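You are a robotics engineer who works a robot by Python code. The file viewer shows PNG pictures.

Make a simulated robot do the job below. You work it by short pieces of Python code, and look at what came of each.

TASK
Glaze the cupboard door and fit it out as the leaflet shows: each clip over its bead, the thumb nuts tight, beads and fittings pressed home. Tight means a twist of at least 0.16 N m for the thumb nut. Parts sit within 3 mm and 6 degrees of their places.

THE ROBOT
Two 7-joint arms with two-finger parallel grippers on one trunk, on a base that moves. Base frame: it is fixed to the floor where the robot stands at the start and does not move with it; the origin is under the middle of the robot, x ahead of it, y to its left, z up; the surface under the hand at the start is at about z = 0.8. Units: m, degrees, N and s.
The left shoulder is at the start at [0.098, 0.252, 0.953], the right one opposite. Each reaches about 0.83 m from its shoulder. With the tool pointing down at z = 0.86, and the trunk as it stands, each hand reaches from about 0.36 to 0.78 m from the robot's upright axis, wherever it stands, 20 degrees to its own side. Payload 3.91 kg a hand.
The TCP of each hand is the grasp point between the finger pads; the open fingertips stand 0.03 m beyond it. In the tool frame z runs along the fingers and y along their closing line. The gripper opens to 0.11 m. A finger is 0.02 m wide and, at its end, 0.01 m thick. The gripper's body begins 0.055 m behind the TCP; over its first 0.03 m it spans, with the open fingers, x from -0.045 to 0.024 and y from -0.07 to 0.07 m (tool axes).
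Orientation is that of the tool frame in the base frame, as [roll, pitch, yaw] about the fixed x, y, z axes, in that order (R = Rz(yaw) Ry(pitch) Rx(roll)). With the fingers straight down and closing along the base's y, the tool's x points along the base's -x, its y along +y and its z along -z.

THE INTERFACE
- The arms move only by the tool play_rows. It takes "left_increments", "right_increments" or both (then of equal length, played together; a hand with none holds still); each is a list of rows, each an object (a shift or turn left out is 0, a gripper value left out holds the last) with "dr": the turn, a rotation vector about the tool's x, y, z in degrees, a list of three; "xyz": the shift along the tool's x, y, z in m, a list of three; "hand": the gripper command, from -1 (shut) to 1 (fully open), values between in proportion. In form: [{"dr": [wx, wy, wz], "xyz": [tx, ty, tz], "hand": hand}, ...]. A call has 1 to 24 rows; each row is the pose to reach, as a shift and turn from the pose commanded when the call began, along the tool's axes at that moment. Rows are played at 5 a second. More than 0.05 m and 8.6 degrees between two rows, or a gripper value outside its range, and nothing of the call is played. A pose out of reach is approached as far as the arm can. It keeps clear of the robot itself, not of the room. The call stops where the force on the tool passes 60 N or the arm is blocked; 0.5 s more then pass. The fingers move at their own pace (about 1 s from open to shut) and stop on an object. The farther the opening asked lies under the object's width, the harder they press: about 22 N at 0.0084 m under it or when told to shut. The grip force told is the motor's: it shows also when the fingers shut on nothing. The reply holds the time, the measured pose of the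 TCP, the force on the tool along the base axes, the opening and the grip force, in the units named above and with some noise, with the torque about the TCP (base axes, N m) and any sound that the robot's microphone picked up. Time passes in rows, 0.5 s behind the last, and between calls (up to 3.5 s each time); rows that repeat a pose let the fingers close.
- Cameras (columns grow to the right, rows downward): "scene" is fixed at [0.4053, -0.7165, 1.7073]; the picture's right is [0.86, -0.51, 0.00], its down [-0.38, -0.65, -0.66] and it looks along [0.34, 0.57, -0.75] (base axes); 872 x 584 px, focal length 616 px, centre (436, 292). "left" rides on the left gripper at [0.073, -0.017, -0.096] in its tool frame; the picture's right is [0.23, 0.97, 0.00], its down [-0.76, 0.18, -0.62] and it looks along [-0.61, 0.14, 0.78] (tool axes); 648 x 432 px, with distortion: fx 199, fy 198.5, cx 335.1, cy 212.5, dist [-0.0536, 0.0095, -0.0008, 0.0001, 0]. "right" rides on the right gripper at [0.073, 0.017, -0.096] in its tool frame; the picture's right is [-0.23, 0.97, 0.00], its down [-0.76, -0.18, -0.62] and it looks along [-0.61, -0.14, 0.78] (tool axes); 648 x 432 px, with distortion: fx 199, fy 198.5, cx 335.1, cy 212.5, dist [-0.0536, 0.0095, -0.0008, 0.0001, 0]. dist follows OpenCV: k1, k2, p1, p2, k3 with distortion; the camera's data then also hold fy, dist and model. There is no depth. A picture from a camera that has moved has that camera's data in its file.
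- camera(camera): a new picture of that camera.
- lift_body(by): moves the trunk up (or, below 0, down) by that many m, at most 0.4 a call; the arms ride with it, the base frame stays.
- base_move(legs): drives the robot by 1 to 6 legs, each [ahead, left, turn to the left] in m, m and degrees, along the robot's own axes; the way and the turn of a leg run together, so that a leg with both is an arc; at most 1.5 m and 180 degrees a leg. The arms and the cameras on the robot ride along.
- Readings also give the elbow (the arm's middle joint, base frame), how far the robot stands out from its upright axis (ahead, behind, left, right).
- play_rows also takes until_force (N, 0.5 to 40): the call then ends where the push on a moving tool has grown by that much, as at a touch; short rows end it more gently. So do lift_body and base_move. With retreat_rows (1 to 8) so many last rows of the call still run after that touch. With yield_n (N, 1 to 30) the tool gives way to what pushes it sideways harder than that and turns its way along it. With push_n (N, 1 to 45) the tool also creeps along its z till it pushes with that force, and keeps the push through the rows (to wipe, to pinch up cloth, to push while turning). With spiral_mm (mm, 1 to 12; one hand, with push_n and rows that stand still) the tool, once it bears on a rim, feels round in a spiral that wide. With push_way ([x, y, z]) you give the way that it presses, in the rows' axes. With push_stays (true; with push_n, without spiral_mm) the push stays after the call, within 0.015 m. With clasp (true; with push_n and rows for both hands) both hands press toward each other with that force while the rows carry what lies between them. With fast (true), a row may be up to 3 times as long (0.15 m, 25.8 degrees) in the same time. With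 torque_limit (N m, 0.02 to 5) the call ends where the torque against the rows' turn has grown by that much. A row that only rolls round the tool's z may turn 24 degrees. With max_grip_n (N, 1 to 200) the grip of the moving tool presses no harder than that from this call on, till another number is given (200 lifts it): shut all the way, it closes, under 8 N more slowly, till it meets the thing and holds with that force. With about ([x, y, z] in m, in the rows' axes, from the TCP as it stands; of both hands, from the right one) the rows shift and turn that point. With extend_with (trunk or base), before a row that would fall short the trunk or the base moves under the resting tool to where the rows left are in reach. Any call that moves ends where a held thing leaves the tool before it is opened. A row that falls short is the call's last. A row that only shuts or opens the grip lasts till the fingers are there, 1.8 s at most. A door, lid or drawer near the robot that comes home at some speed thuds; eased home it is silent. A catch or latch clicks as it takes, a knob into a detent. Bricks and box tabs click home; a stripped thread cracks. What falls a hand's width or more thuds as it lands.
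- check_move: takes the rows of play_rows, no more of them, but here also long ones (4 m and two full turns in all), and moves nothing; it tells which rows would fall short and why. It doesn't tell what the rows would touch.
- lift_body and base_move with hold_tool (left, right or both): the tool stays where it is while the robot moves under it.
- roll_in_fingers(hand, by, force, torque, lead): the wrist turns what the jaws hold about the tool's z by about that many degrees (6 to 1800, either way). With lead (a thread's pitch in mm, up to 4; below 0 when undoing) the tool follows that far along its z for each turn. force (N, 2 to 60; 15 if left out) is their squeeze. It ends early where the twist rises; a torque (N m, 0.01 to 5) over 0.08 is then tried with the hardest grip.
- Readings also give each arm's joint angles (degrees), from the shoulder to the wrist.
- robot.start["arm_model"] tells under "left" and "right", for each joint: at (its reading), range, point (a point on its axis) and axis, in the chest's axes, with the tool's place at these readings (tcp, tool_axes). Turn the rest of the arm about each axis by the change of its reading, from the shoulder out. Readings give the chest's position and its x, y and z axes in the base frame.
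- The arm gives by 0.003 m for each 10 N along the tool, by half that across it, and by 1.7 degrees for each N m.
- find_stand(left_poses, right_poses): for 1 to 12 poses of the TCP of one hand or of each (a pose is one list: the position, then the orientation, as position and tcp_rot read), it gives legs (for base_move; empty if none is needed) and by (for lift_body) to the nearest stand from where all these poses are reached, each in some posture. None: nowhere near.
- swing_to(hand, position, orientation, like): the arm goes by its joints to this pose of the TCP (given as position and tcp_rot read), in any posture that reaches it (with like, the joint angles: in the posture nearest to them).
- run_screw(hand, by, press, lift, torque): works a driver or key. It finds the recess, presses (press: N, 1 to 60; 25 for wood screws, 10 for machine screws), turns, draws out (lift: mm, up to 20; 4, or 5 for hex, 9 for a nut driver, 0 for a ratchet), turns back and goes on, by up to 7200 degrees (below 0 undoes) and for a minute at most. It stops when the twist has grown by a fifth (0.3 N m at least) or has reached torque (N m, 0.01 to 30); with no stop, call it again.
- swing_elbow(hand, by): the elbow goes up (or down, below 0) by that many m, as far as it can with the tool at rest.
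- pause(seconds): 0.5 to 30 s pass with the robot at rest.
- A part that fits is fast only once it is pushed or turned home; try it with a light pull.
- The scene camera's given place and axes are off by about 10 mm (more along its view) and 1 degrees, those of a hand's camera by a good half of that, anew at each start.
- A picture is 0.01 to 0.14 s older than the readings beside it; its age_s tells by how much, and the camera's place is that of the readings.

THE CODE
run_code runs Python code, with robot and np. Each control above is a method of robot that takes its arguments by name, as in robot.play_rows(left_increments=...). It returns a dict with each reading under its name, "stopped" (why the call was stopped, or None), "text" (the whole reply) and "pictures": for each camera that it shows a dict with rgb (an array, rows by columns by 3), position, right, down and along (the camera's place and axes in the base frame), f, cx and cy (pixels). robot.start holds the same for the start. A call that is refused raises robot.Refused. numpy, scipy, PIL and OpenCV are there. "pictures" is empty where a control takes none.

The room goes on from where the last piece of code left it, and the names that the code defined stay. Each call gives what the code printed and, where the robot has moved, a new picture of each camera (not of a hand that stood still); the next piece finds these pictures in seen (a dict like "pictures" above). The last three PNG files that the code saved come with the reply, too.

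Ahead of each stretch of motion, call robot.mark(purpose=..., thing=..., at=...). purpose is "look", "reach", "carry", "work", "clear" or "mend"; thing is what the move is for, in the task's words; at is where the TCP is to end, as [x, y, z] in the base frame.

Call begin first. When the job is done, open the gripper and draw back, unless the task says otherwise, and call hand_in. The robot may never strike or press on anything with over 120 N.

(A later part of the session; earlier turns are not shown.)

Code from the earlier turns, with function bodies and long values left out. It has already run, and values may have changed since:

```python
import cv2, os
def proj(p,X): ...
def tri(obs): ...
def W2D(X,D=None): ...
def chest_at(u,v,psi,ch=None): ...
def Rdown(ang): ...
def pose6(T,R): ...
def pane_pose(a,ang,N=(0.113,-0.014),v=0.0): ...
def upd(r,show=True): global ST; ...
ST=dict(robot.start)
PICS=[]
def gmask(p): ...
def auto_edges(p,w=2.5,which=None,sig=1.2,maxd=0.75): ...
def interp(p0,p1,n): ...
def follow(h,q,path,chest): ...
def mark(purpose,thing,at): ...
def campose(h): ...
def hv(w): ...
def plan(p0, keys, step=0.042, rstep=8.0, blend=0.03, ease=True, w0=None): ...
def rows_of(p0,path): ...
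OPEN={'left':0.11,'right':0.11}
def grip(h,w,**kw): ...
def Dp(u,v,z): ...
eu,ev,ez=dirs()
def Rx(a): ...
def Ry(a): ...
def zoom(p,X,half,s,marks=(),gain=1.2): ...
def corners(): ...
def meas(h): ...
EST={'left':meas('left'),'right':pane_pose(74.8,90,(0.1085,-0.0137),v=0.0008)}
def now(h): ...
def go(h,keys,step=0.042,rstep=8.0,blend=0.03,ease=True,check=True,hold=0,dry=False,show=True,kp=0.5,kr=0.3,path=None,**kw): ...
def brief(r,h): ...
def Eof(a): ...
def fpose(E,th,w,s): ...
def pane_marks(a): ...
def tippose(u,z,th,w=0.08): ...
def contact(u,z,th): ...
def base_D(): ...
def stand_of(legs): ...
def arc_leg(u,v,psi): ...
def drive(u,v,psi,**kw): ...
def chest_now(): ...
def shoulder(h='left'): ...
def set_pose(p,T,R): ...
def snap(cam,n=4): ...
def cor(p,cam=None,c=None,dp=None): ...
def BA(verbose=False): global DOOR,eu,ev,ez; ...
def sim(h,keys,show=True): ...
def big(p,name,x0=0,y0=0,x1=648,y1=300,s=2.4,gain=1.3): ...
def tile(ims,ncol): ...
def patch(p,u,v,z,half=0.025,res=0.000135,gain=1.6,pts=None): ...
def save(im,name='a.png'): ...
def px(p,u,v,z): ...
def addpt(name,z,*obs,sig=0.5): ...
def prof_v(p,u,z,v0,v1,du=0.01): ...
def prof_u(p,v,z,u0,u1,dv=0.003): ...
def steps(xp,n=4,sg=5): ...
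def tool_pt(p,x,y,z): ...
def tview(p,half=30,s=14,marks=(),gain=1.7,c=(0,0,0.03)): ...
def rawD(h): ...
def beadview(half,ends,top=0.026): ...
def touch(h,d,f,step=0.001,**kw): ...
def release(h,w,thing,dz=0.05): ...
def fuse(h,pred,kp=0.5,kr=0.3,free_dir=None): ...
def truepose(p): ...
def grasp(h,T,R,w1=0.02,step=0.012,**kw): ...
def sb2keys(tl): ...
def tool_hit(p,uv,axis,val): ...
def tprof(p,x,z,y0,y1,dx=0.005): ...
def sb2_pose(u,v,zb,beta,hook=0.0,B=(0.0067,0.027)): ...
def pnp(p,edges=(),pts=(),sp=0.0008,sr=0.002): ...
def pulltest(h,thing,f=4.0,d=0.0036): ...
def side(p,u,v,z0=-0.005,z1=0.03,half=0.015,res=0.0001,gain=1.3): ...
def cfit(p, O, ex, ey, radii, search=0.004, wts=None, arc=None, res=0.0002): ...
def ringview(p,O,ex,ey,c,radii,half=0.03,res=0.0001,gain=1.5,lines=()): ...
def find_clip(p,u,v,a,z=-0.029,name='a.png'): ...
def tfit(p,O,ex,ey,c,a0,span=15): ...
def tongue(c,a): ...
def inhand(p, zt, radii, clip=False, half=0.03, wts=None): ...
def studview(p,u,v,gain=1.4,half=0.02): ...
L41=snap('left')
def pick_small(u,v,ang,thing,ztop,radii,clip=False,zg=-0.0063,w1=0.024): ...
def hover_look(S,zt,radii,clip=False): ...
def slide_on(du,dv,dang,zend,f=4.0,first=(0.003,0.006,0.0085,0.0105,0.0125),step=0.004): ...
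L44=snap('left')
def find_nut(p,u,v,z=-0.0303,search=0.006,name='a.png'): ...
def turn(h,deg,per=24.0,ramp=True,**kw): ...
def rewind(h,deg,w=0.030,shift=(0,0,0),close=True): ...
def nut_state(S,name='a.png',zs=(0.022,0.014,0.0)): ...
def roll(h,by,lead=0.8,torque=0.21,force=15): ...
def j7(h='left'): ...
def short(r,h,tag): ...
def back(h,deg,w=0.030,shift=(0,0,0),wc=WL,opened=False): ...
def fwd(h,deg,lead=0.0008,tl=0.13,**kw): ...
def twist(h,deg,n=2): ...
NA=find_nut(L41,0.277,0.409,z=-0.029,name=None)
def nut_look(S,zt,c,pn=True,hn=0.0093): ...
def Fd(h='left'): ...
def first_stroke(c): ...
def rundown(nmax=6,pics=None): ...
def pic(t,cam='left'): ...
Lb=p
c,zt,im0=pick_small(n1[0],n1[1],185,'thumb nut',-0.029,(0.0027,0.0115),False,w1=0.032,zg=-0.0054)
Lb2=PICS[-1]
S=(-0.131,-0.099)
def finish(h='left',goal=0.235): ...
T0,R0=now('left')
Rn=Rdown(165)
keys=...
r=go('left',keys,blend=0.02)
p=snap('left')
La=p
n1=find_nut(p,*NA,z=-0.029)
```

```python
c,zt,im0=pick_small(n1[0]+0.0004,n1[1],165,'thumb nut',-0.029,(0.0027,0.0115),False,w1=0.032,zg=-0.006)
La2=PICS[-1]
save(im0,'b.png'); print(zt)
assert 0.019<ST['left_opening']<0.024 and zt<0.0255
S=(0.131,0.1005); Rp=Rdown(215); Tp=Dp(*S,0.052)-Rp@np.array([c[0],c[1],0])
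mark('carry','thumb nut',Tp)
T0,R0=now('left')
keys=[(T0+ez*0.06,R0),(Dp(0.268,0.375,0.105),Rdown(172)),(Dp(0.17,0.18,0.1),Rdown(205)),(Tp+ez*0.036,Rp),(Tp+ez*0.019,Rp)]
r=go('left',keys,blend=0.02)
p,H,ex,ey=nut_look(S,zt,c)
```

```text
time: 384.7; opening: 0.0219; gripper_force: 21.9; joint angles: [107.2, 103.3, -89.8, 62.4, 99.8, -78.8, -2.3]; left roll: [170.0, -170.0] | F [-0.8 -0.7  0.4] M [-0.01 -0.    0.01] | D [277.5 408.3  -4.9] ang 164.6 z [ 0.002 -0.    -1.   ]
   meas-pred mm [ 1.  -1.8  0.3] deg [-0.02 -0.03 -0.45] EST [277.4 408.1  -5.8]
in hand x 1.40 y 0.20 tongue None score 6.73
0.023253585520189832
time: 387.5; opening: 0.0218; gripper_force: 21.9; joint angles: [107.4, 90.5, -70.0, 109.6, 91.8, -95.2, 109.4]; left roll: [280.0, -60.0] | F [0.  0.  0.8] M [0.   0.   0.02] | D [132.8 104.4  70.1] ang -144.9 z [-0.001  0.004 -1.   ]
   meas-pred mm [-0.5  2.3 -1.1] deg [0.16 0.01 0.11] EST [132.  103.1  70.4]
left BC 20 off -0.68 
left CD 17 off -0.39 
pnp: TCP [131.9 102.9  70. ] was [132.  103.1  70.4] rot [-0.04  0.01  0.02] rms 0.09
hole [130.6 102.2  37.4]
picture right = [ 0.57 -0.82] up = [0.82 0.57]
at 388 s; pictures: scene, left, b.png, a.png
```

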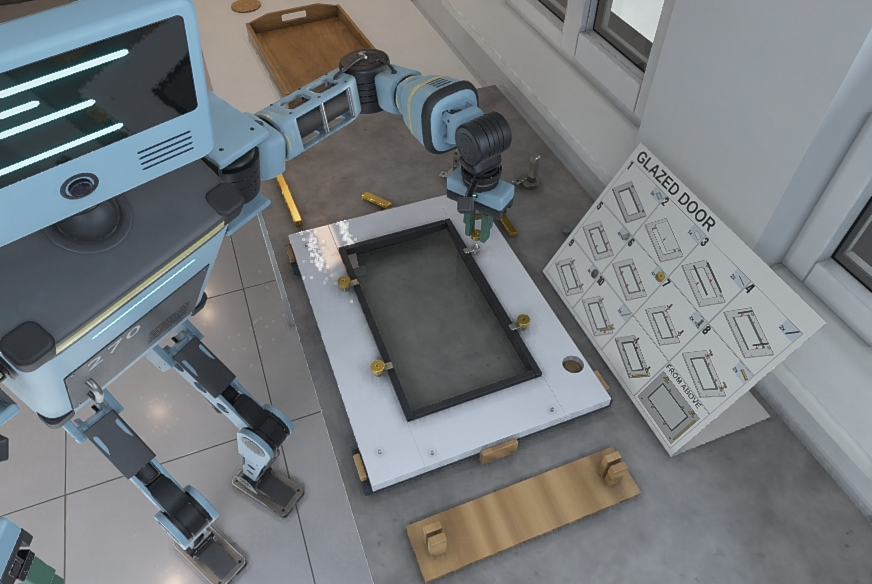

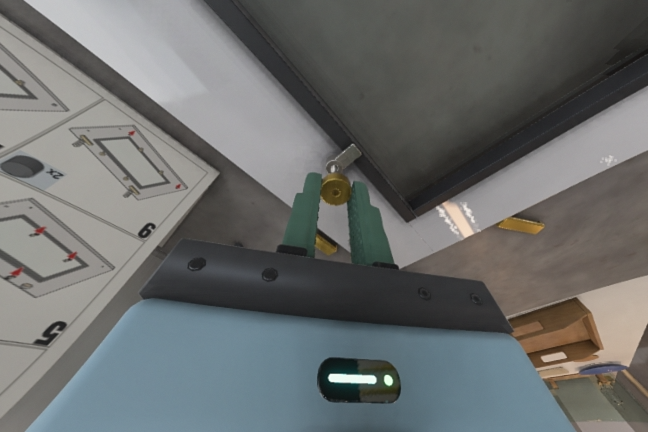

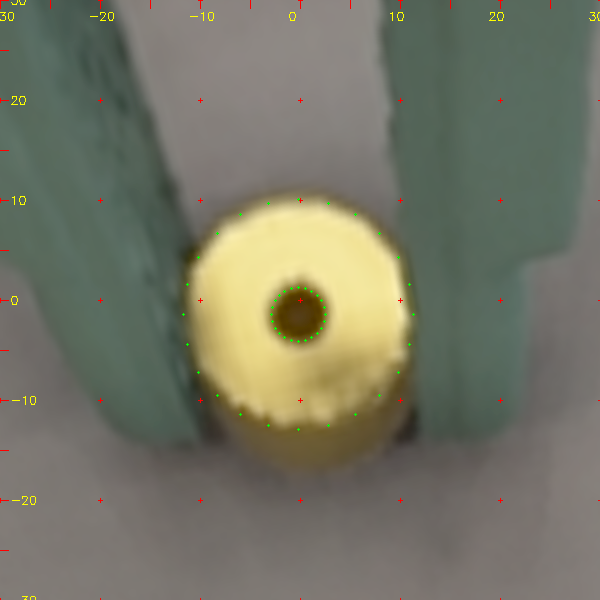

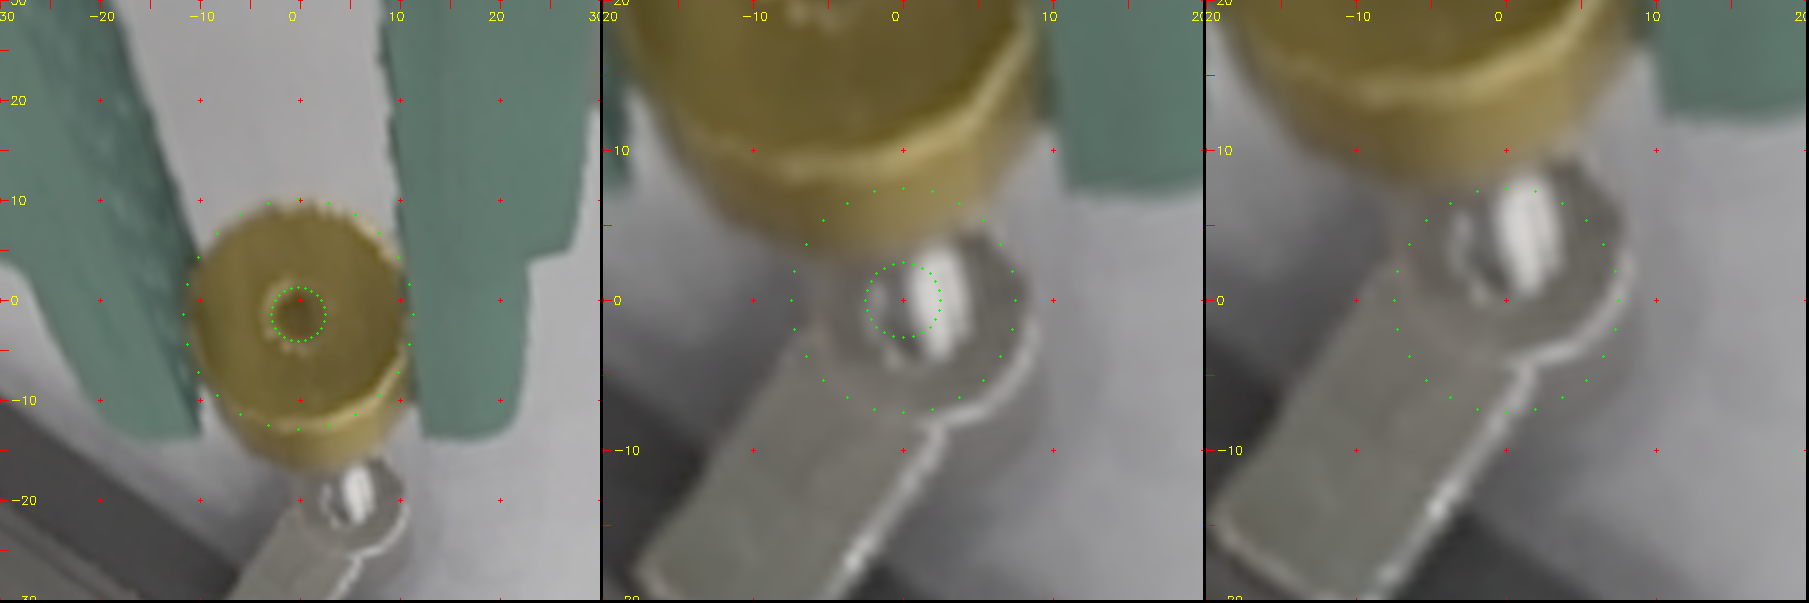

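```python
r=slide_on(-0.0001,-0.0013,0.0,0.040,f=3.5,first=(0.004,0.008,0.0115,0.014,0.016),step=0.002)
p,H,ex,ey=nut_look(S,zt,c)
```

```text
time: 389.5; opening: 0.0218; gripper_force: 22.3; joint angles: [105.7, 90.1, -70.9, 109.8, 90.9, -92.8, 109.9]; left roll: [280.0, -60.0]; stopped in row 8 (left hand): the force on the tool changed by as much as was asked; the commanded pose now lies on the row's line, as far along as the tool got | F [0.4 0.7 0.3] M [ 0.02 -0.01  0.  ] | D [129.9  99.5  54.8] ang -144.9 z [ 0.     0.002 -1.   ]
   meas-pred mm [-1.7 -2.4 -0. ] deg [ 0.1  -0.07  0.03] EST [131.9 101.8  54.6]
(array([130.6,  99.4,  54.4]), array([129.9,  99.5,  54.8]))
left BC 16 off -1.65 
left CD 14 off -1.28 
pnp: TCP [131.5 101.2  53.5] was [131.9 101.8  54.6] rot [-0.08  0.03  0.  ] rms 0.11
hole [130.2 100.6  20.9]
picture right = [ 0.57 -0.82] up = [0.82 0.57]
at 390 s; pictures: scene, left, a.png
```

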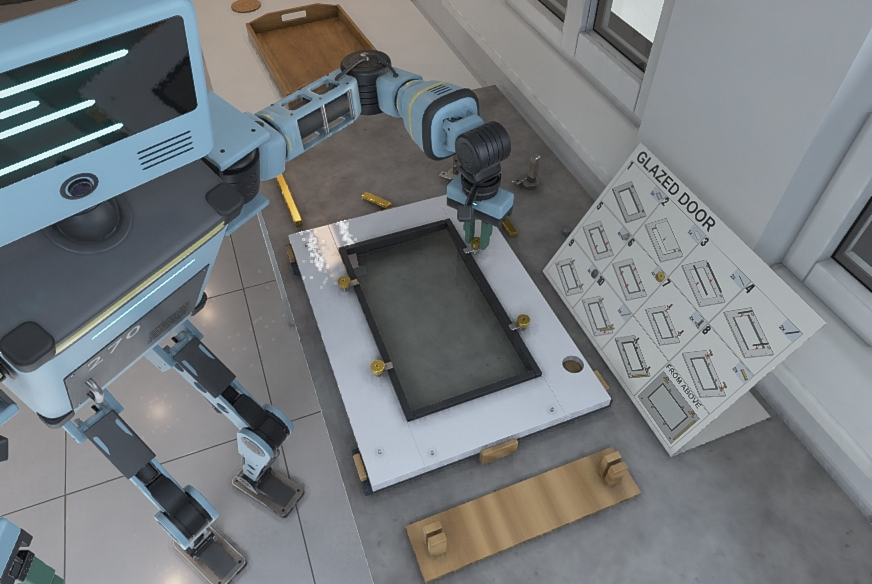

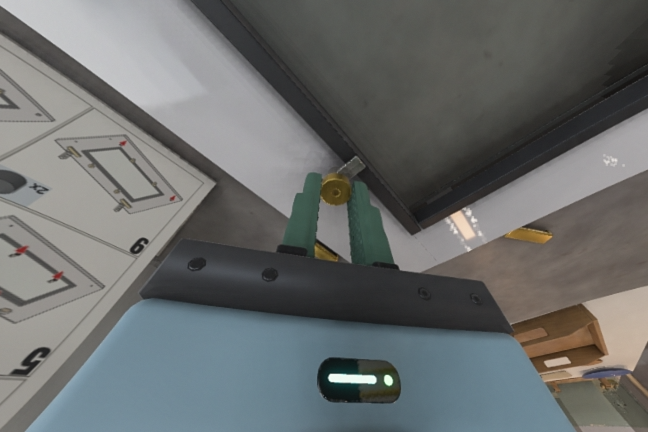

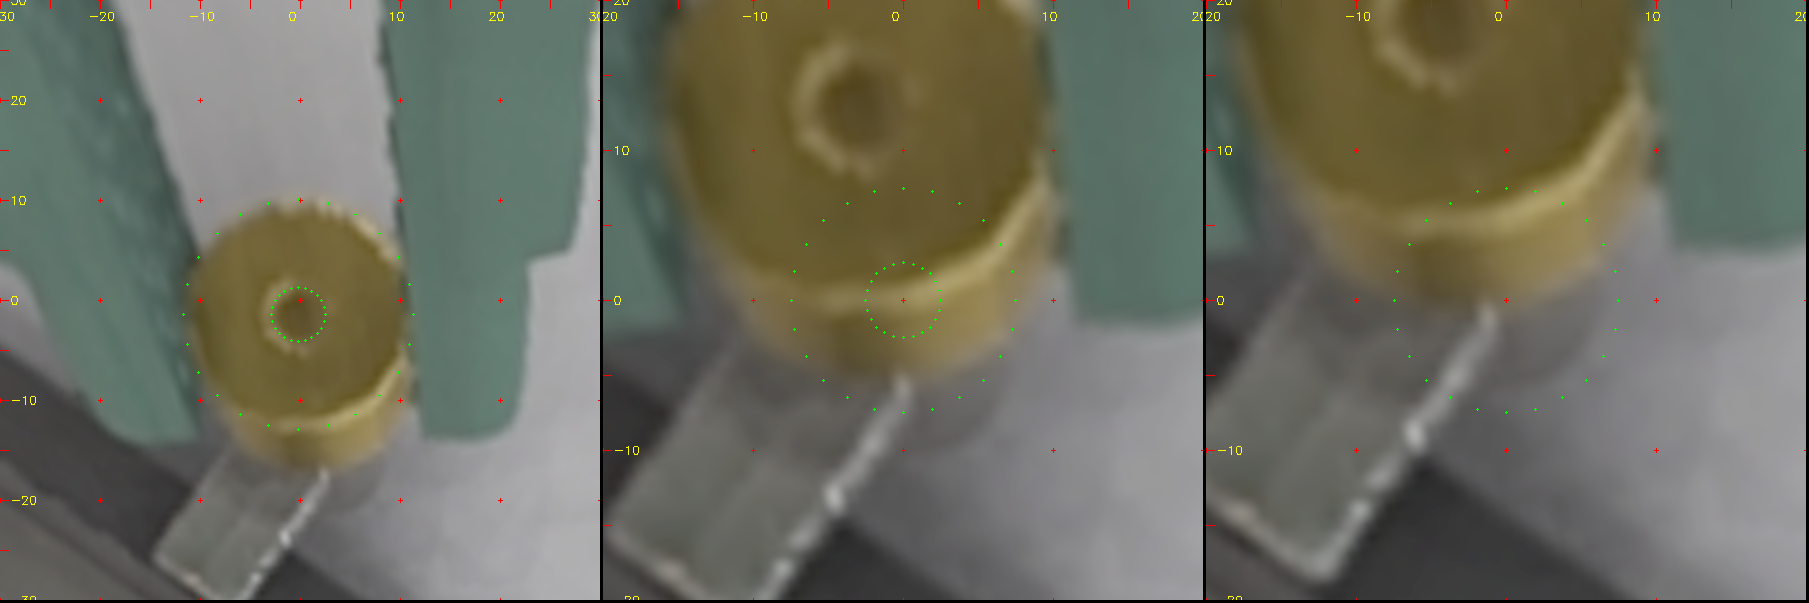

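```python
EST['left']=meas('left')
r=slide_on(0.0013,0.0012,0.0,0.041,f=3.5,first=(-0.0003,0.0003,0.0015,0.003),step=0.002)
p,H,ex,ey=nut_look(S,zt,c)
```

```text
time: 391.6; opening: 0.0218; gripper_force: 21.9; joint angles: [104.8, 90.4, -71.1, 109.7, 90.5, -91.7, 109.4]; left roll: [280.0, -60.0]; stopped in row 8 (left hand): the force on the tool changed by as much as was asked; the commanded pose now lies on the row's line, as far along as the tool got | F [-0.2  0.3 -0.1] M [ 0.02 -0.03 -0.01] | D [131.4 102.5  49.1] ang -144.9 z [ 0.     0.002 -1.   ]
   meas-pred mm [ 0.5  1.8 -0. ] deg [0.06 0.01 0.04] EST [131.6 100.6  48.8]
(array([132.7, 102.5,  48.5]), array([131.4, 102.5,  49.1]))
left BC 15 off -0.23 
left CD 13 off 0.23 
pnp: TCP [131.7 100.5  48.7] was [131.6 100.6  48.8] rot [-0.02 -0.01  0.  ] rms 0.06
hole [130.5  99.9  16.2]
picture right = [ 0.57 -0.82] up = [0.82 0.57]
at 392 s; pictures: scene, left, a.png
```

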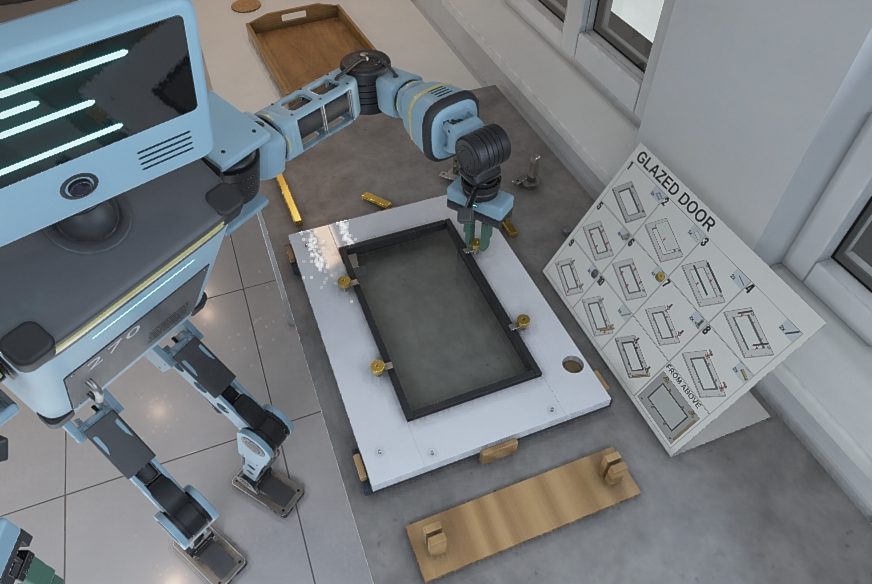

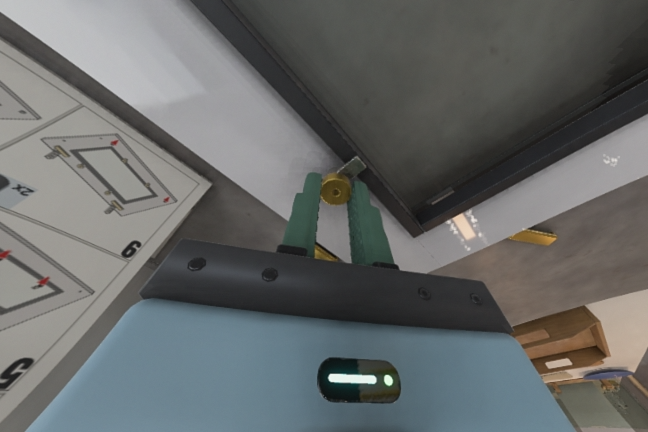

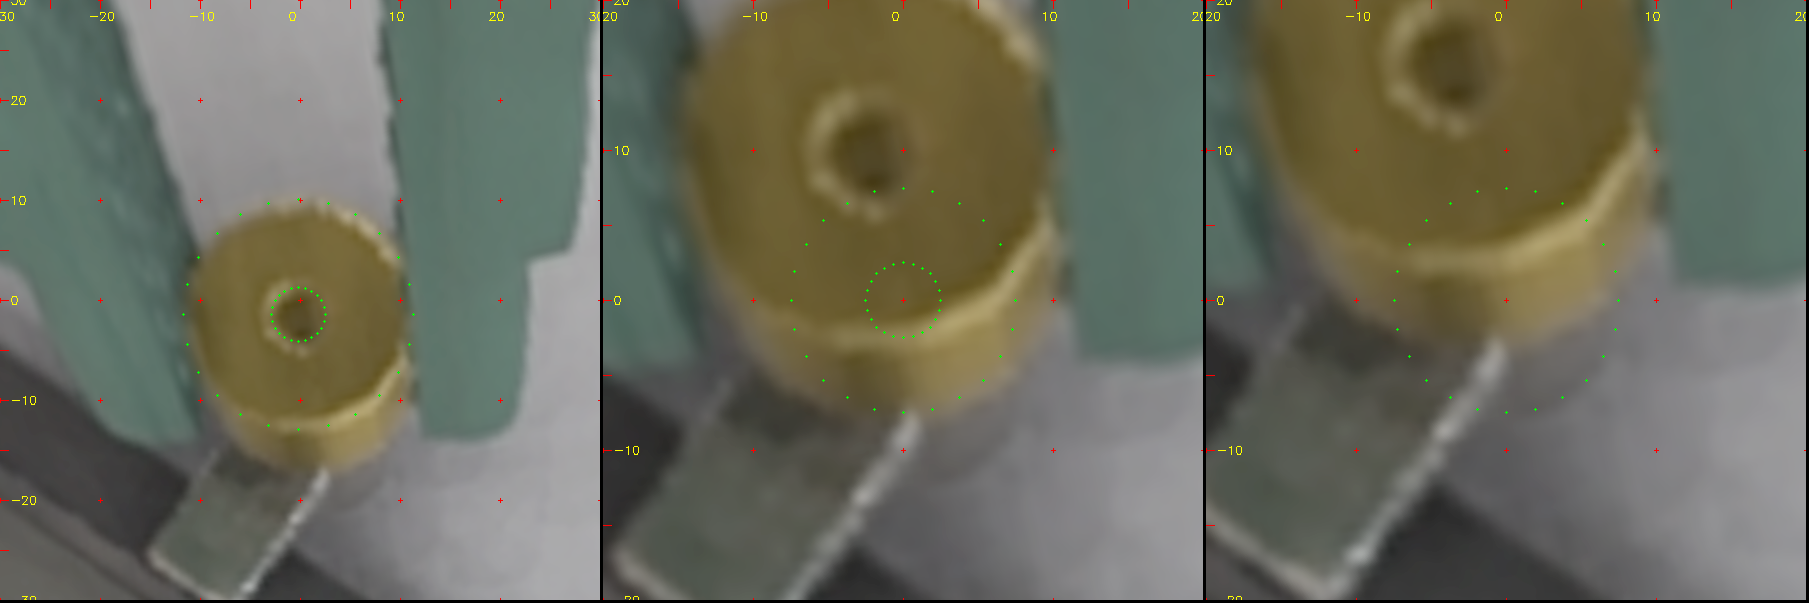

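```python
TURNED=[]; XP=[]
r=first_stroke(c)
if not r['stopped']: r=rundown(5,XP)
p=nut_state(S,zs=(0.020,0.0105,0.0))
if r['stopped'] and sum(TURNED)>1350: M=finish()
```

```text
time: 395.2; opening: 0.0218; gripper_force: 21.9; joint angles: [91.7, 90.8, -58.4, 110.1, 90.9, -91.1, -157.4]; left roll: [10.0, -330.0] | F [-1.9  1.2  2.6] M [0.05 0.06 0.03] | D [129.6 103.6  48.3] ang -51.9 z [-0. -0. -1.]
(array([128.8, 101.2,  46.9]), array([129.6, 103.6,  48.3]))
shift [ 0.54084137 -0.90549797  1.04      ]
back t 399.8 w 0.0225 g 11.0 F [-1.9 -0.2  0. ] M [ 0.02  0.   -0.01] D [129.8 101.   46.9] j7 157.4 []
turn t 403.2 w 0.0225 g 10.9 F [ 0.  -1.8  2.7] M [-0.01  0.02  0.02] D [130.4 101.7  46.3] j7 -157.1 []
back t 407.4 w 0.0225 g 11.4 F [ 0.7 -0.3 -0.2] M [-0.01  0.01  0.03] D [130.3 101.5  46.4] j7 157.1 []
turn t 410.8 w 0.0225 g 10.9 F [-1.5  0.8  0.1] M [-0.   -0.05  0.01] D [131.  100.6  45.4] j7 -157.1 []
back t 415.1 w 0.0225 g 11.3 F [-1.4  0.3  0.6] M [-0.01  0.05  0.04] D [130.9 101.   44.6] j7 157.2 []
turn t 418.5 w 0.0225 g 11.5 F [-1.   0.1 -0.4] M [0.01 0.03 0.01] D [129.8  99.3  44.7] j7 -157.2 []
back t 423.4 w 0.0225 g 11.2 F [-0.9 -0.2 -0.5] M [-0.03  0.07  0.04] D [130.6 100.2  45. ] j7 157.1 []
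turn t 427.6 w 0.0214 g 9.8 F [-0.9  0.3  0.1] M [ 0.01  0.   -0.01] D [130.8  99.7  44.3] j7 -156.1 ['stopped in row 15 (left hand): the torque grew by the amount asked; the commanded pose is now the measured one']
[266.8, 314.5, 314.2, 314.4, 313.2] 1523.1
left CD 15 off 0.42 
pnp: TCP [131.1  99.6  44.3] was [130.8  99.7  44.3] rot [-0.   -0.01  0.03] rms 0.13
picture right = [0.77 0.63] up = [-0.63  0.77]
tighten 2.5 t 428.5 w 0.021 g 21.0 F [ 0.5 -0.8 -0.3] M [-0.03  0.04  0.2 ] D [130.3  99.8  45.1] j7 -158.2 []
tighten 3.7 t 429.1 w 0.021 g 20.8 F [ 0.1 -0.7  1.9] M [0.   0.05 0.21] D [130.5  99.5  44.7] j7 -159.4 []
tighten 5.2 t 429.7 w 0.021 g 21.4 F [ 0.6 -0.8  1. ] M [ 0.   -0.01  0.27] D [130.7  99.8  44.9] j7 -160.8 []
at 430 s; pictures: scene, left, a.png
```

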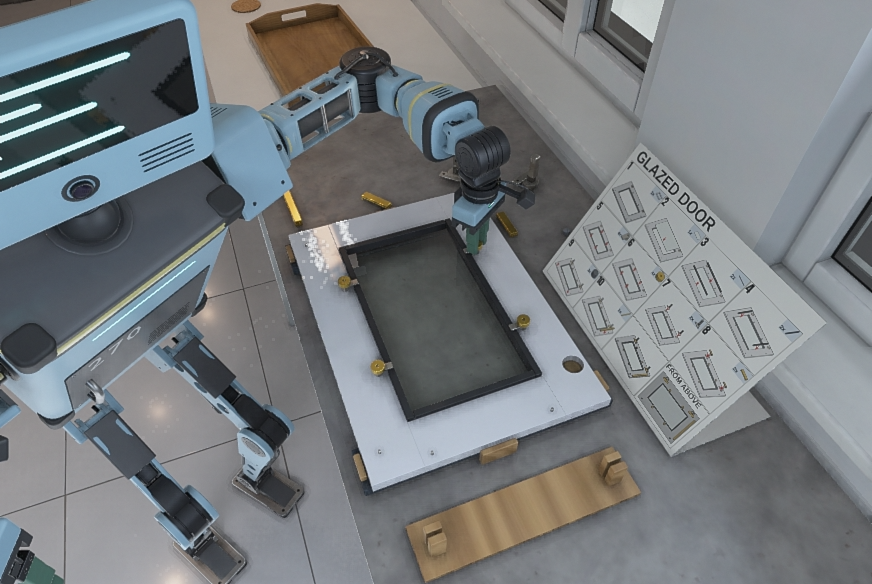

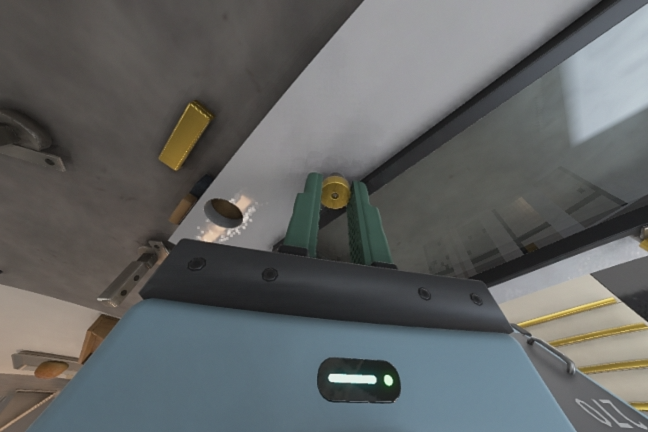

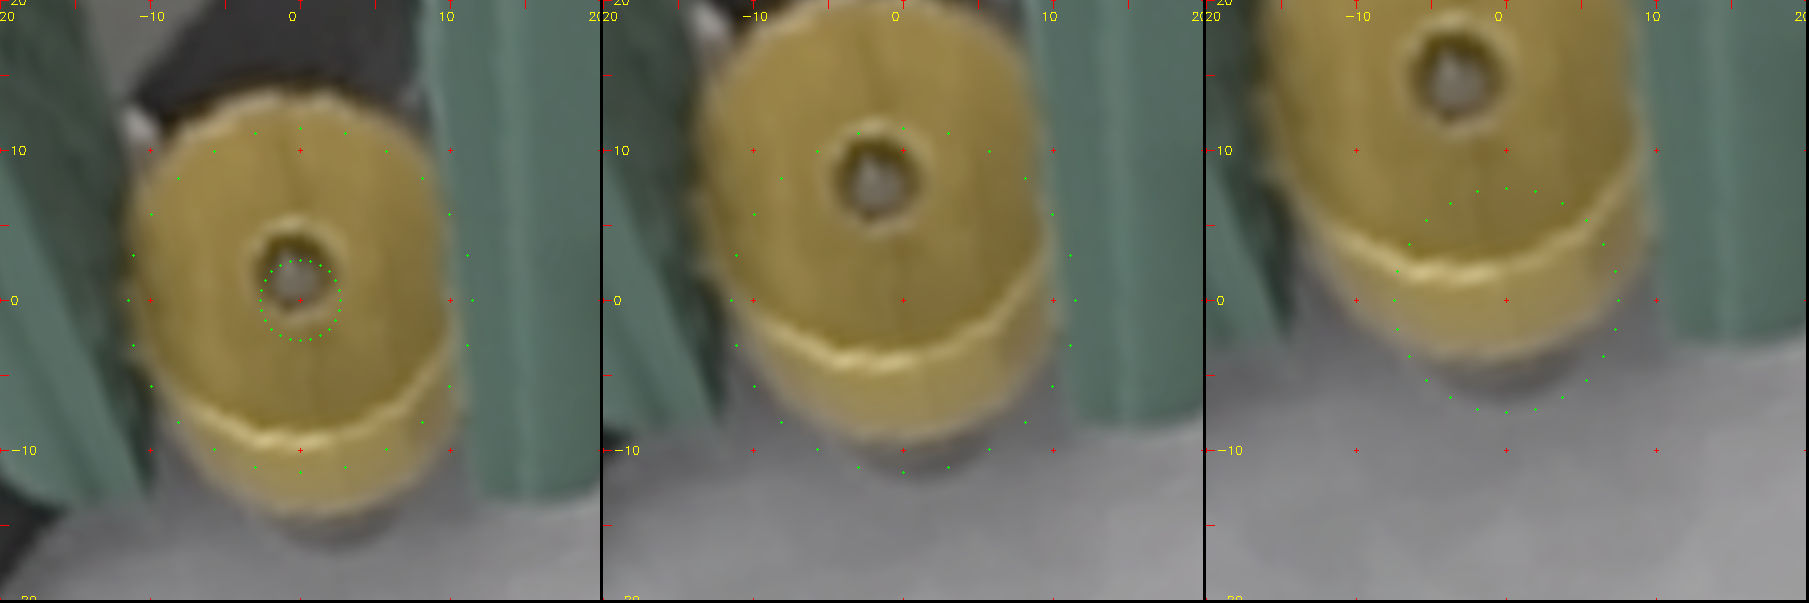

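```python
def crop(p,x0,y0,x1,y1,s,gain=1.4,step=10,marks=()):
    im=cv2.resize(p['rgb'][y0:y1,x0:x1],None,fx=s,fy=s,interpolation=cv2.INTER_CUBIC); im=np.clip(255*(im/255.)**(1/gain),0,255).astype(np.uint8)
    for x in range((x0//step+1)*step,x1,step):
        c=int((x-x0+0.5)*s); cv2.line(im,(c,0),(c,6),(255,0,0),1)
        if x%(2*step)==0: cv2.putText(im,str(x),(c-12,18),0,0.4,(255,255,0),1)
        for y in range((y0//step+1)*step,y1,step): cv2.circle(im,(c,int((y-y0+0.5)*s)),1,(255,0,0),-1)
    for y in range((y0//step+1)*step,y1,step):
        r_=int((y-y0+0.5)*s); cv2.line(im,(0,r_),(6,r_),(255,0,0),1)
        if y%(2*step)==0: cv2.putText(im,str(y),(8,r_+4),0,0.4,(255,255,0),1)
    q=cor(p)
    for m in marks:
        if np.ndim(m)==2:
            uv=((proj(q,np.array(m))-[x0,y0]+0.5)*s)
            if np.abs(uv).max()<1e4: cv2.polylines(im,[np.round(uv).astype(np.int32)],False,(0,255,0),1,cv2.LINE_AA)
        else:
            uv=(proj(q,m)-[x0,y0]+0.5)*s
            if np.abs(uv).max()<1e4: cv2.drawMarker(im,(int(uv[0]),int(uv[1])),(0,255,255),cv2.MARKER_CROSS,9,1)
    return im
save(tile([crop(Lb,445,75,620,220,5),crop(L41,60,110,235,255,5)],2),'a.png')
save(tile([crop(La,170,0,345,145,5),crop(La2,130,0,305,145,5)],2),'b.png')
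save(crop(Lb2,440,80,648,300,4),'c.png')
```

```text
at 430 s; pictures: a.png, b.png, c.png
```

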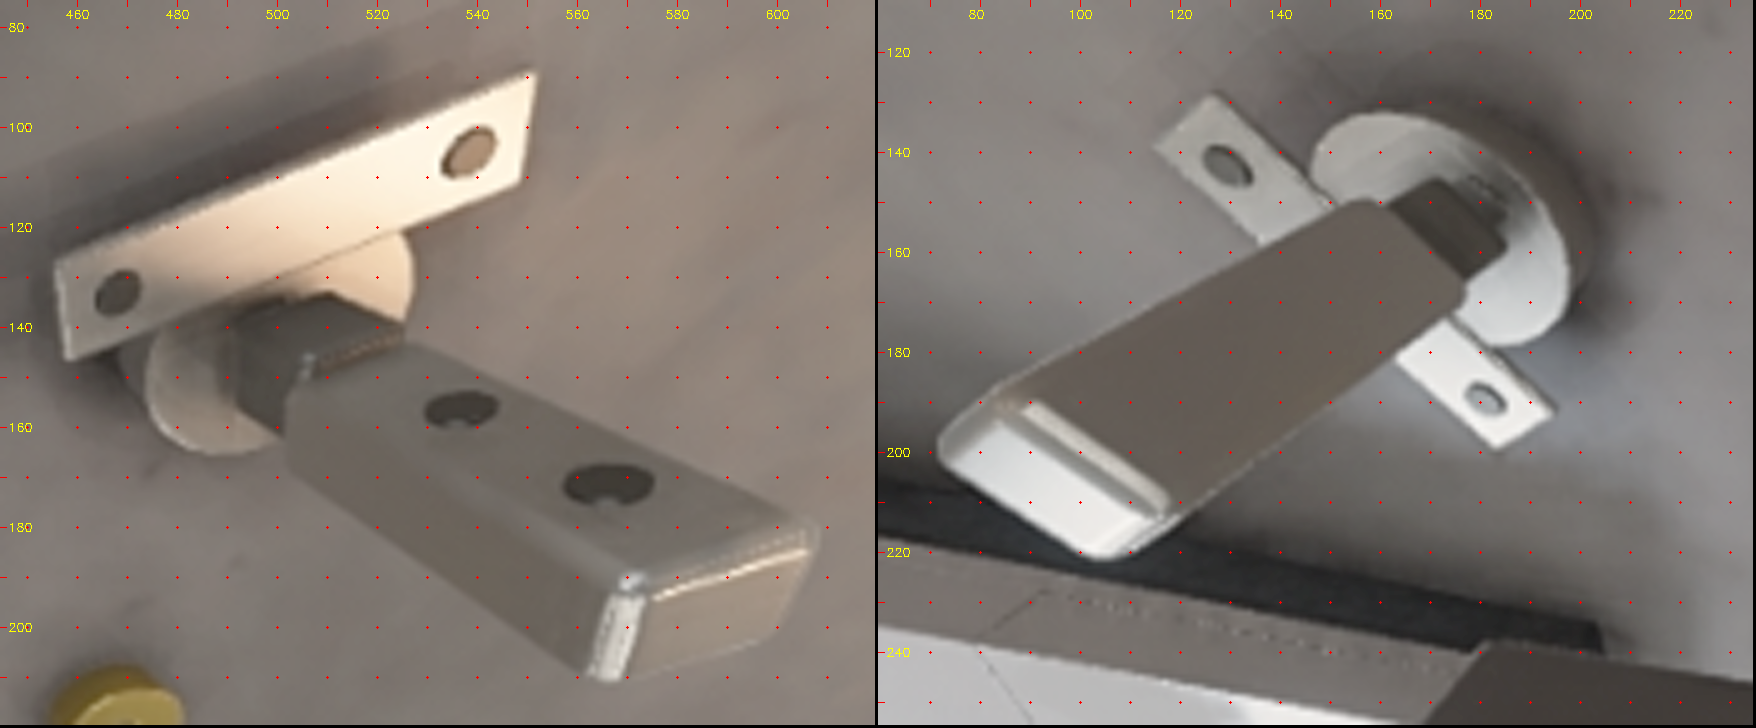

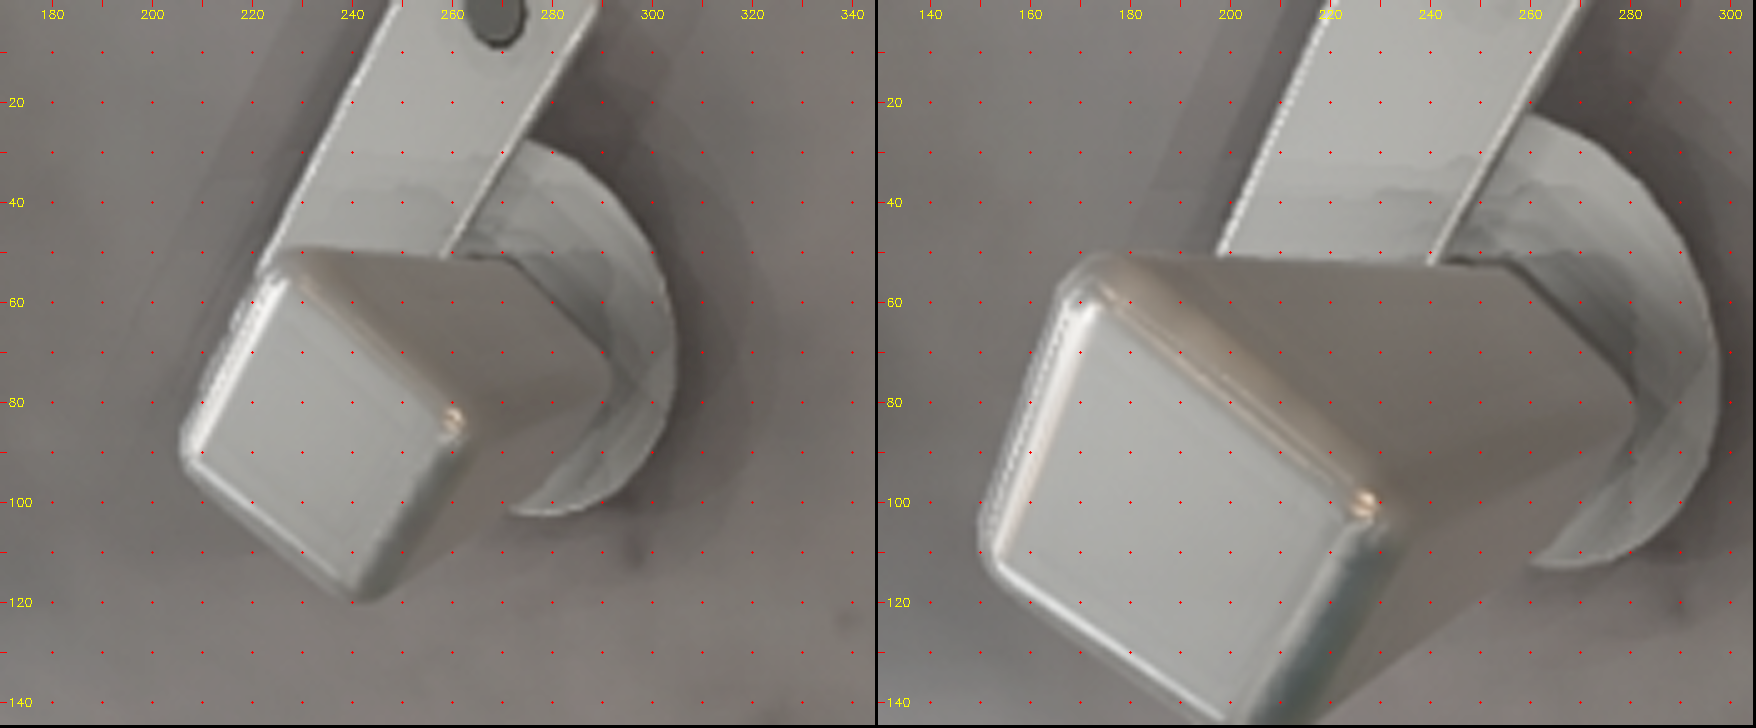

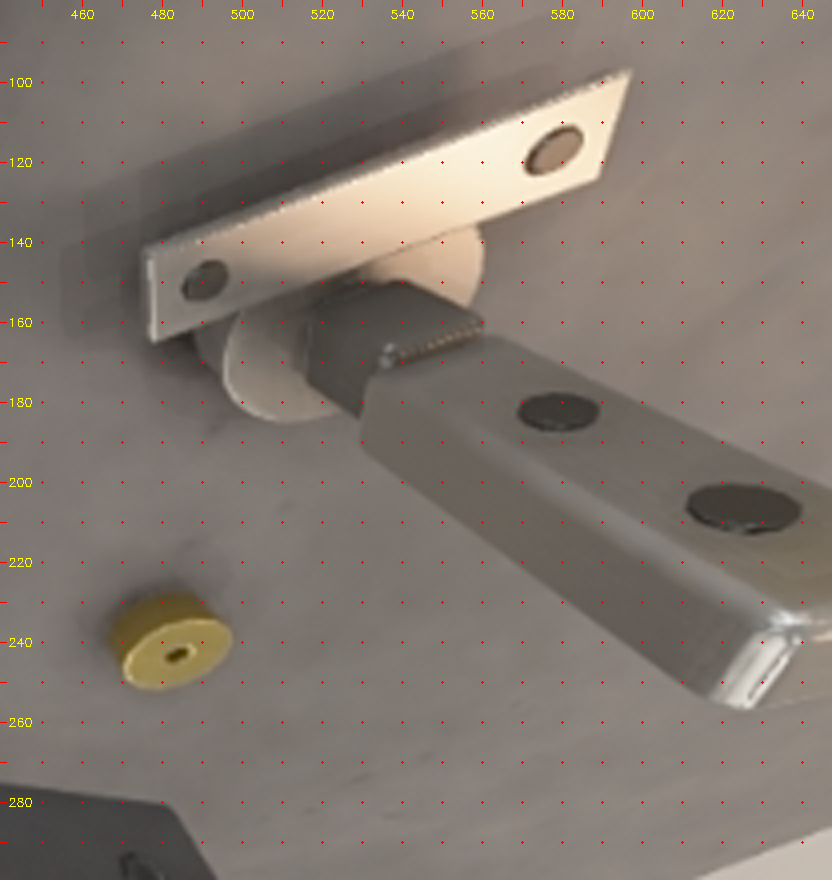

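```python
def T3(*obs):
    X,e=tri([(cor(p),uv) for p,uv in obs]); d=W2D(X); print((d*1000).round(1),e); return d
s1=T3((Lb,(468,133)),(L41,(181,189.3)),(Lb2,(490.7,149.5)))
s2=T3((Lb,(538.3,105)),(L41,(129.5,143)),(Lb2,(578,117)))
o1=T3((Lb,(455.9,127.5)),(L41,(183.5,199.3)),(Lb2,(476,141.5)))
o2=T3((Lb,(551.7,88.9)),(L41,(114.8,138.7)),(Lb2,(597,97)))
i1=T3((Lb,(457.5,146.5)),(L41,(195,191.5)),(Lb2,(477.5,165)))
i2=T3((Lb,(548.8,111)),(L41,(126.7,128)),(Lb2,(589,124)))
print('top')
t1=T3((La,(227,54)),(La2,(172,57)),(Lb,(607,183)))
t2=T3((La,(260,85)),(La2,(228,102)),(Lb,(597,203)))
t3=T3((La,(242,117)),(Lb,(567,209)))
t4=T3((La,(208,90)),(La2,(153,111)),(Lb,(572,193)))
d=s2-s1; print('flange dir',np.degrees(np.arctan2(d[1],d[0])),np.linalg.norm(d))
```

```text
[204.6 344.7 -24.7] [array([0.5, 0.3]), array([-0.6, -0.1]), array([-1.3, -0. ])]
[173.1 378.1 -24.5] [array([0.5, 0.4]), array([-1.4, -0.3]), array([-2.7,  0.3])]
[204.2 333.4 -25.3] [array([-0. , -0.3]), array([-0.8, -0.3]), array([-1.1,  1. ])]
[162.7 378.5 -25. ] [array([0.7, 0. ]), array([-1.2, -0.2]), array([-2.8,  0.7])]
[215.7 344.8 -25.7] [array([0.6, 0.6]), array([-0.6, -0.1]), array([-1.4, -0.3])]
[173.4 389.3 -25.4] [array([-0.1,  0.6]), array([-2.2, -0.6]), array([-3. ,  0.3])]
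top
[196.4 378.3  41.4] [array([-0.5, -1. ]), array([0.4, 0.2]), array([-0.5,  0.4])]
[205.5 386.7  41.5] [array([0.7, 0.1]), array([-0.7,  1.3]), array([ 0.4, -0.5])]
[214.6 377.   40.4] [array([-0.3, -1.7]), array([-0.8,  0.9])]
[206. 368.  41.] [array([-0.4,  0.2]), array([ 0.5, -0.6]), array([-0. ,  0.1])]
flange dir 133.33110933987757 0.045985349650373666
at 430 s; pictures: none, as the robot has not moved
```

```python
def hinge_model(C,psi,z0=-0.0383,R=None):
    # C cup centre (u,v); psi = direction from flange to cup (deg, door axes); z0 cup bottom
    a=np.radians(psi); n=np.array([np.cos(a),np.sin(a)]); t=np.array([-n[1],n[0]]); C=np.array(C)
    P=lambda x,y,z: Dp(*(C+n*x+t*y),z0+z)
    th=np.radians(np.arange(0,361,10)); out=[np.array([P(0.0175*np.cos(k),0.0175*np.sin(k),z) for k in th]) for z in (HG['cup'],0.0)]
    f=HG['f']; out.append(np.array([P(f+x,y,HG['ft']) for x,y in ((-.008,-.031),(.008,-.031),(.008,.031),(-.008,.031),(-.008,-.031))]))
    ax=HG['a']; hw=HG['hw']
    for z in (HG['top']-0.002,0.023): out.append(np.array([P(ax+x,y,z) for x,y in ((-hw,-hw),(hw,-hw),(hw,hw),(-hw,hw),(-hw,-hw))]))
    return out
HG=dict(cup=0.0115,f=-0.019,ft=0.0133,a=0.004,hw=0.008,top=0.0795)
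for q,arc in ((La,(-30,110)),(La2,(-30,110)),(L41,(-30,120))):
    O=Dp(0.203,0.3745,-0.0268); cc,s=cfit(q,O,eu,ev,(0.0175,),search=0.004,arc=arc); print(np.array([203,374.5])+cc*1000,s)
m=hinge_model((0.2028,0.3745),43.3)
save(tile([crop(Lb,445,75,620,220,5,marks=m),crop(L41,60,110,235,255,5,marks=m),crop(La,170,0,345,145,5,marks=m),crop(La2,130,0,305,145,5,marks=m)],2),'a.png')
```

```text
[203.3 375.5] 2.3129152304769747
[203.1 375.3] 2.2750760662914726
[204.1 375. ] 2.57061716503956
at 430 s; pictures: a.png
```

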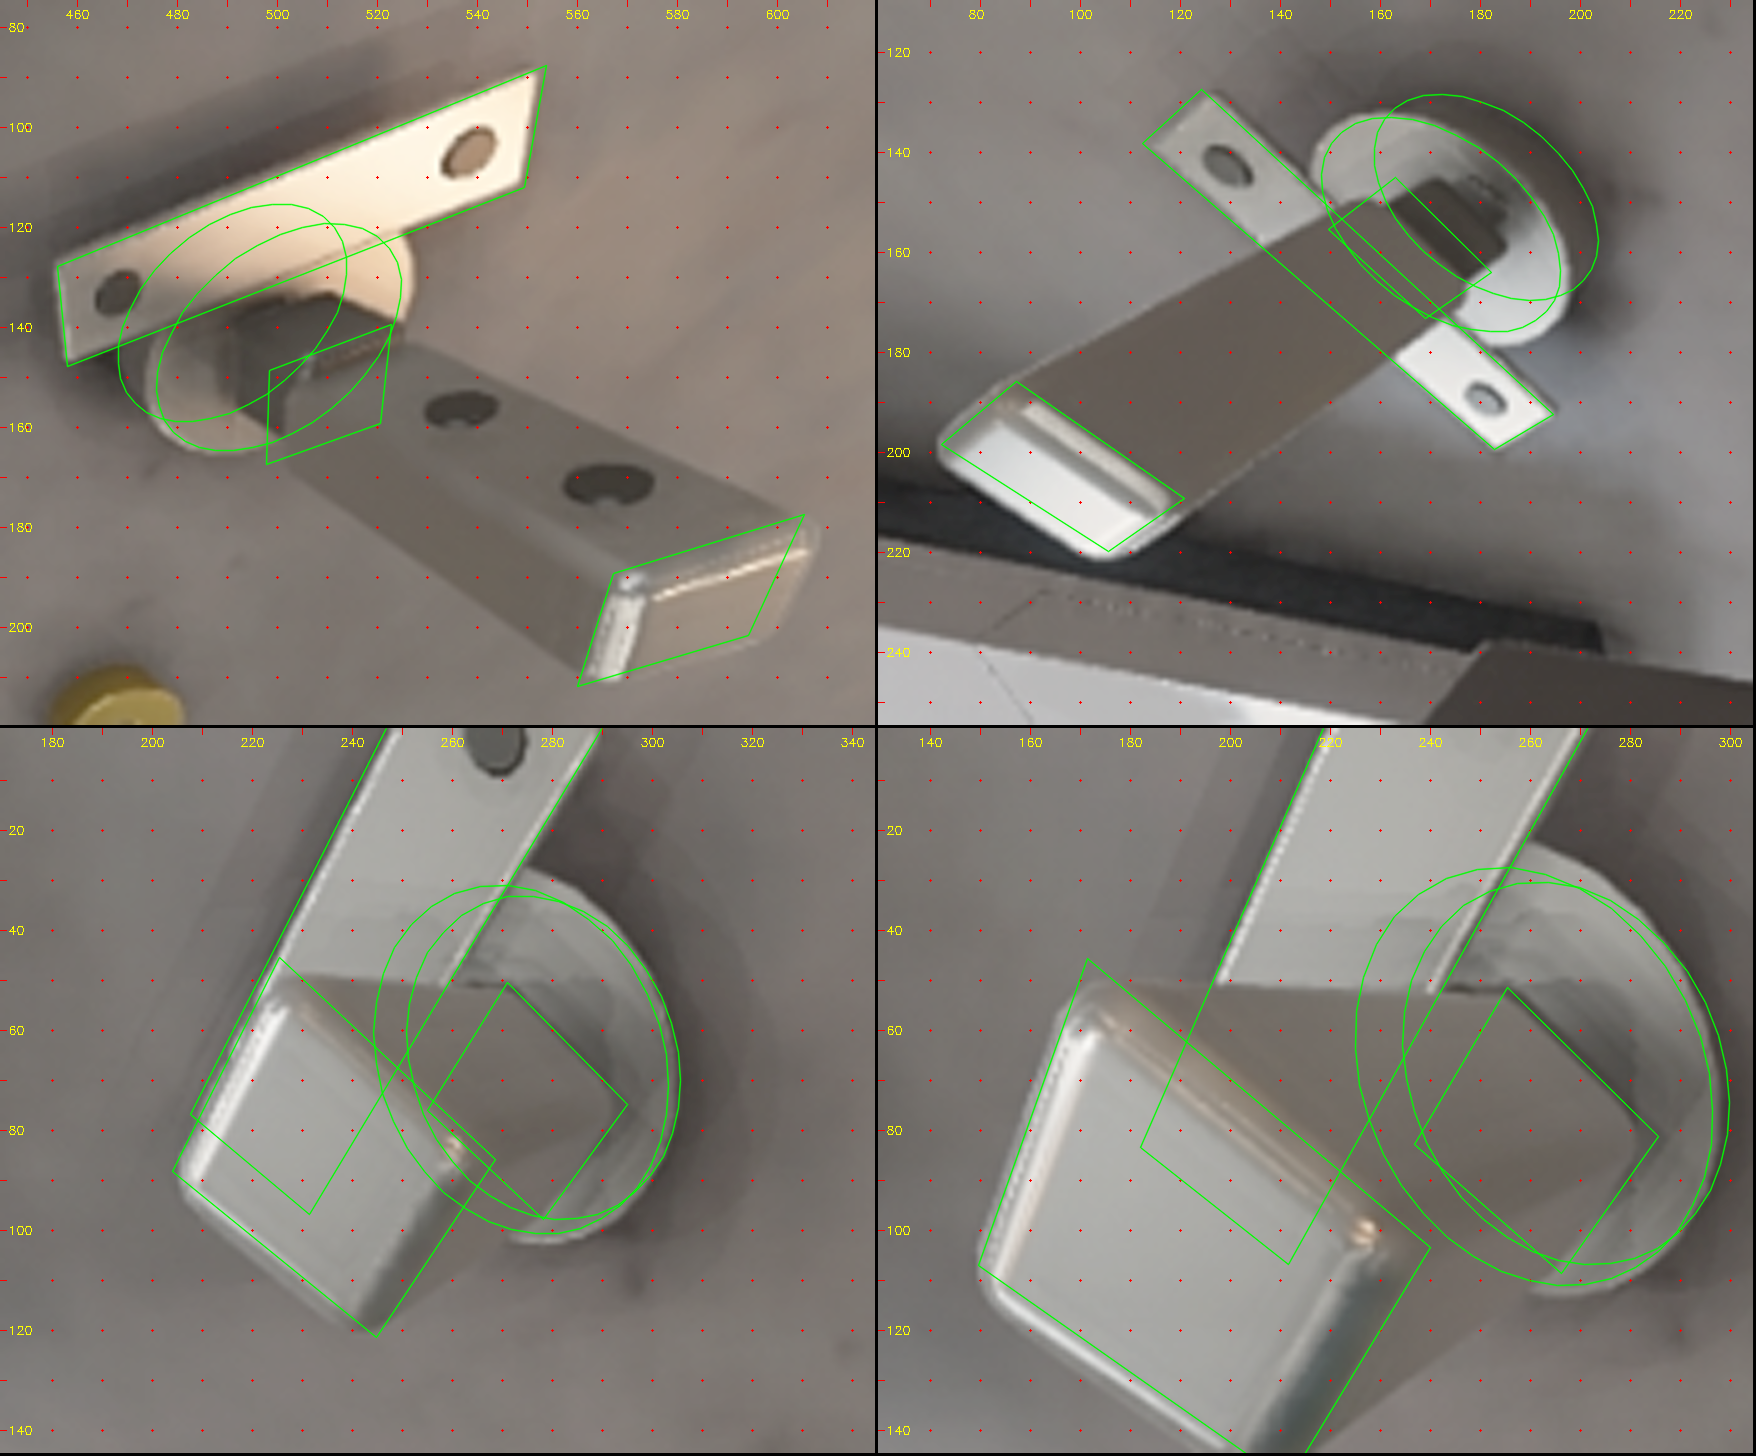

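```python
for q,arc in ((La,(-30,110)),(La2,(-30,110)),(L41,(-50,140)),(Lb,(-60,150))):
    for rad in (0.0185,0.019,0.0195):
        O=Dp(0.202,0.374,-0.026); cc,s=cfit(q,O,eu,ev,(rad,),search=0.003,arc=arc); print(rad,np.array([202,374])+cc*1000,round(s,2),end=' | ')
    print()
ims=[]
for t,v in ((311.4,-0.2),(273.7,-0.2),(276.1,-0.2),(427.6,0.2),(266.8,0.2)):
    try: q=pic(t)
    except IndexError: q=L44
    O=Dp(0.175,v,0.0)
    best=max([(cfit(q,O,eu,ev,(rad,),search=0.004)+(rad,)) for rad in np.arange(0.017,0.0191,0.00025)],key=lambda a:a[1])
    print(t,np.array([175,v*1000])+best[0]*1000,best[1:]); ims.append(ringview(q,O,-ev,eu,np.array([-best[0][1],best[0][0]]),(best[2],),half=0.03,res=0.00017))
save(tile(ims,5),'a.png')
save(tile([crop(L41,280,225,370,285,6),crop(Lb,300,205,390,275,6),crop(La,190,195,280,265,6),crop(pic(427.6),0,95,90,185,6),crop(L44,450,0,648,80,3),crop(La2,160,200,260,280,5)],3),'b.png')
```

```text
0.0185 [202.8 374.6] 2.56 | 0.019 [202.4 374.2] 2.59 | 0.0195 [202.  373.7] 2.53 | 
0.0185 [202.6 374.3] 2.57 | 0.019 [202.2 373.9] 2.61 | 0.0195 [201.8 373.5] 2.55 | 
0.0185 [203.7 374.5] 2.92 | 0.019 [203.2 374. ] 3.06 | 0.0195 [202.7 373.5] 2.76 | 
0.0185 [202.6 373.3] 1.74 | 0.019 [202.  372.9] 1.98 | 0.0195 [201.5 372.5] 1.75 | 
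311.4 [ 173.4 -199.9] (3.7203310713962043, np.float64(0.0175))
273.7 [ 174.2 -199.9] (3.014138521011427, np.float64(0.0175))
276.1 [ 174.4 -199.8] (3.1473551664787114, np.float64(0.0175))
427.6 [174.4 200.2] (2.701783404402643, np.float64(0.0175))
266.8 [174.8 200.4] (3.563400716225126, np.float64(0.017750000000000002))
at 430 s; pictures: a.png, b.png
```

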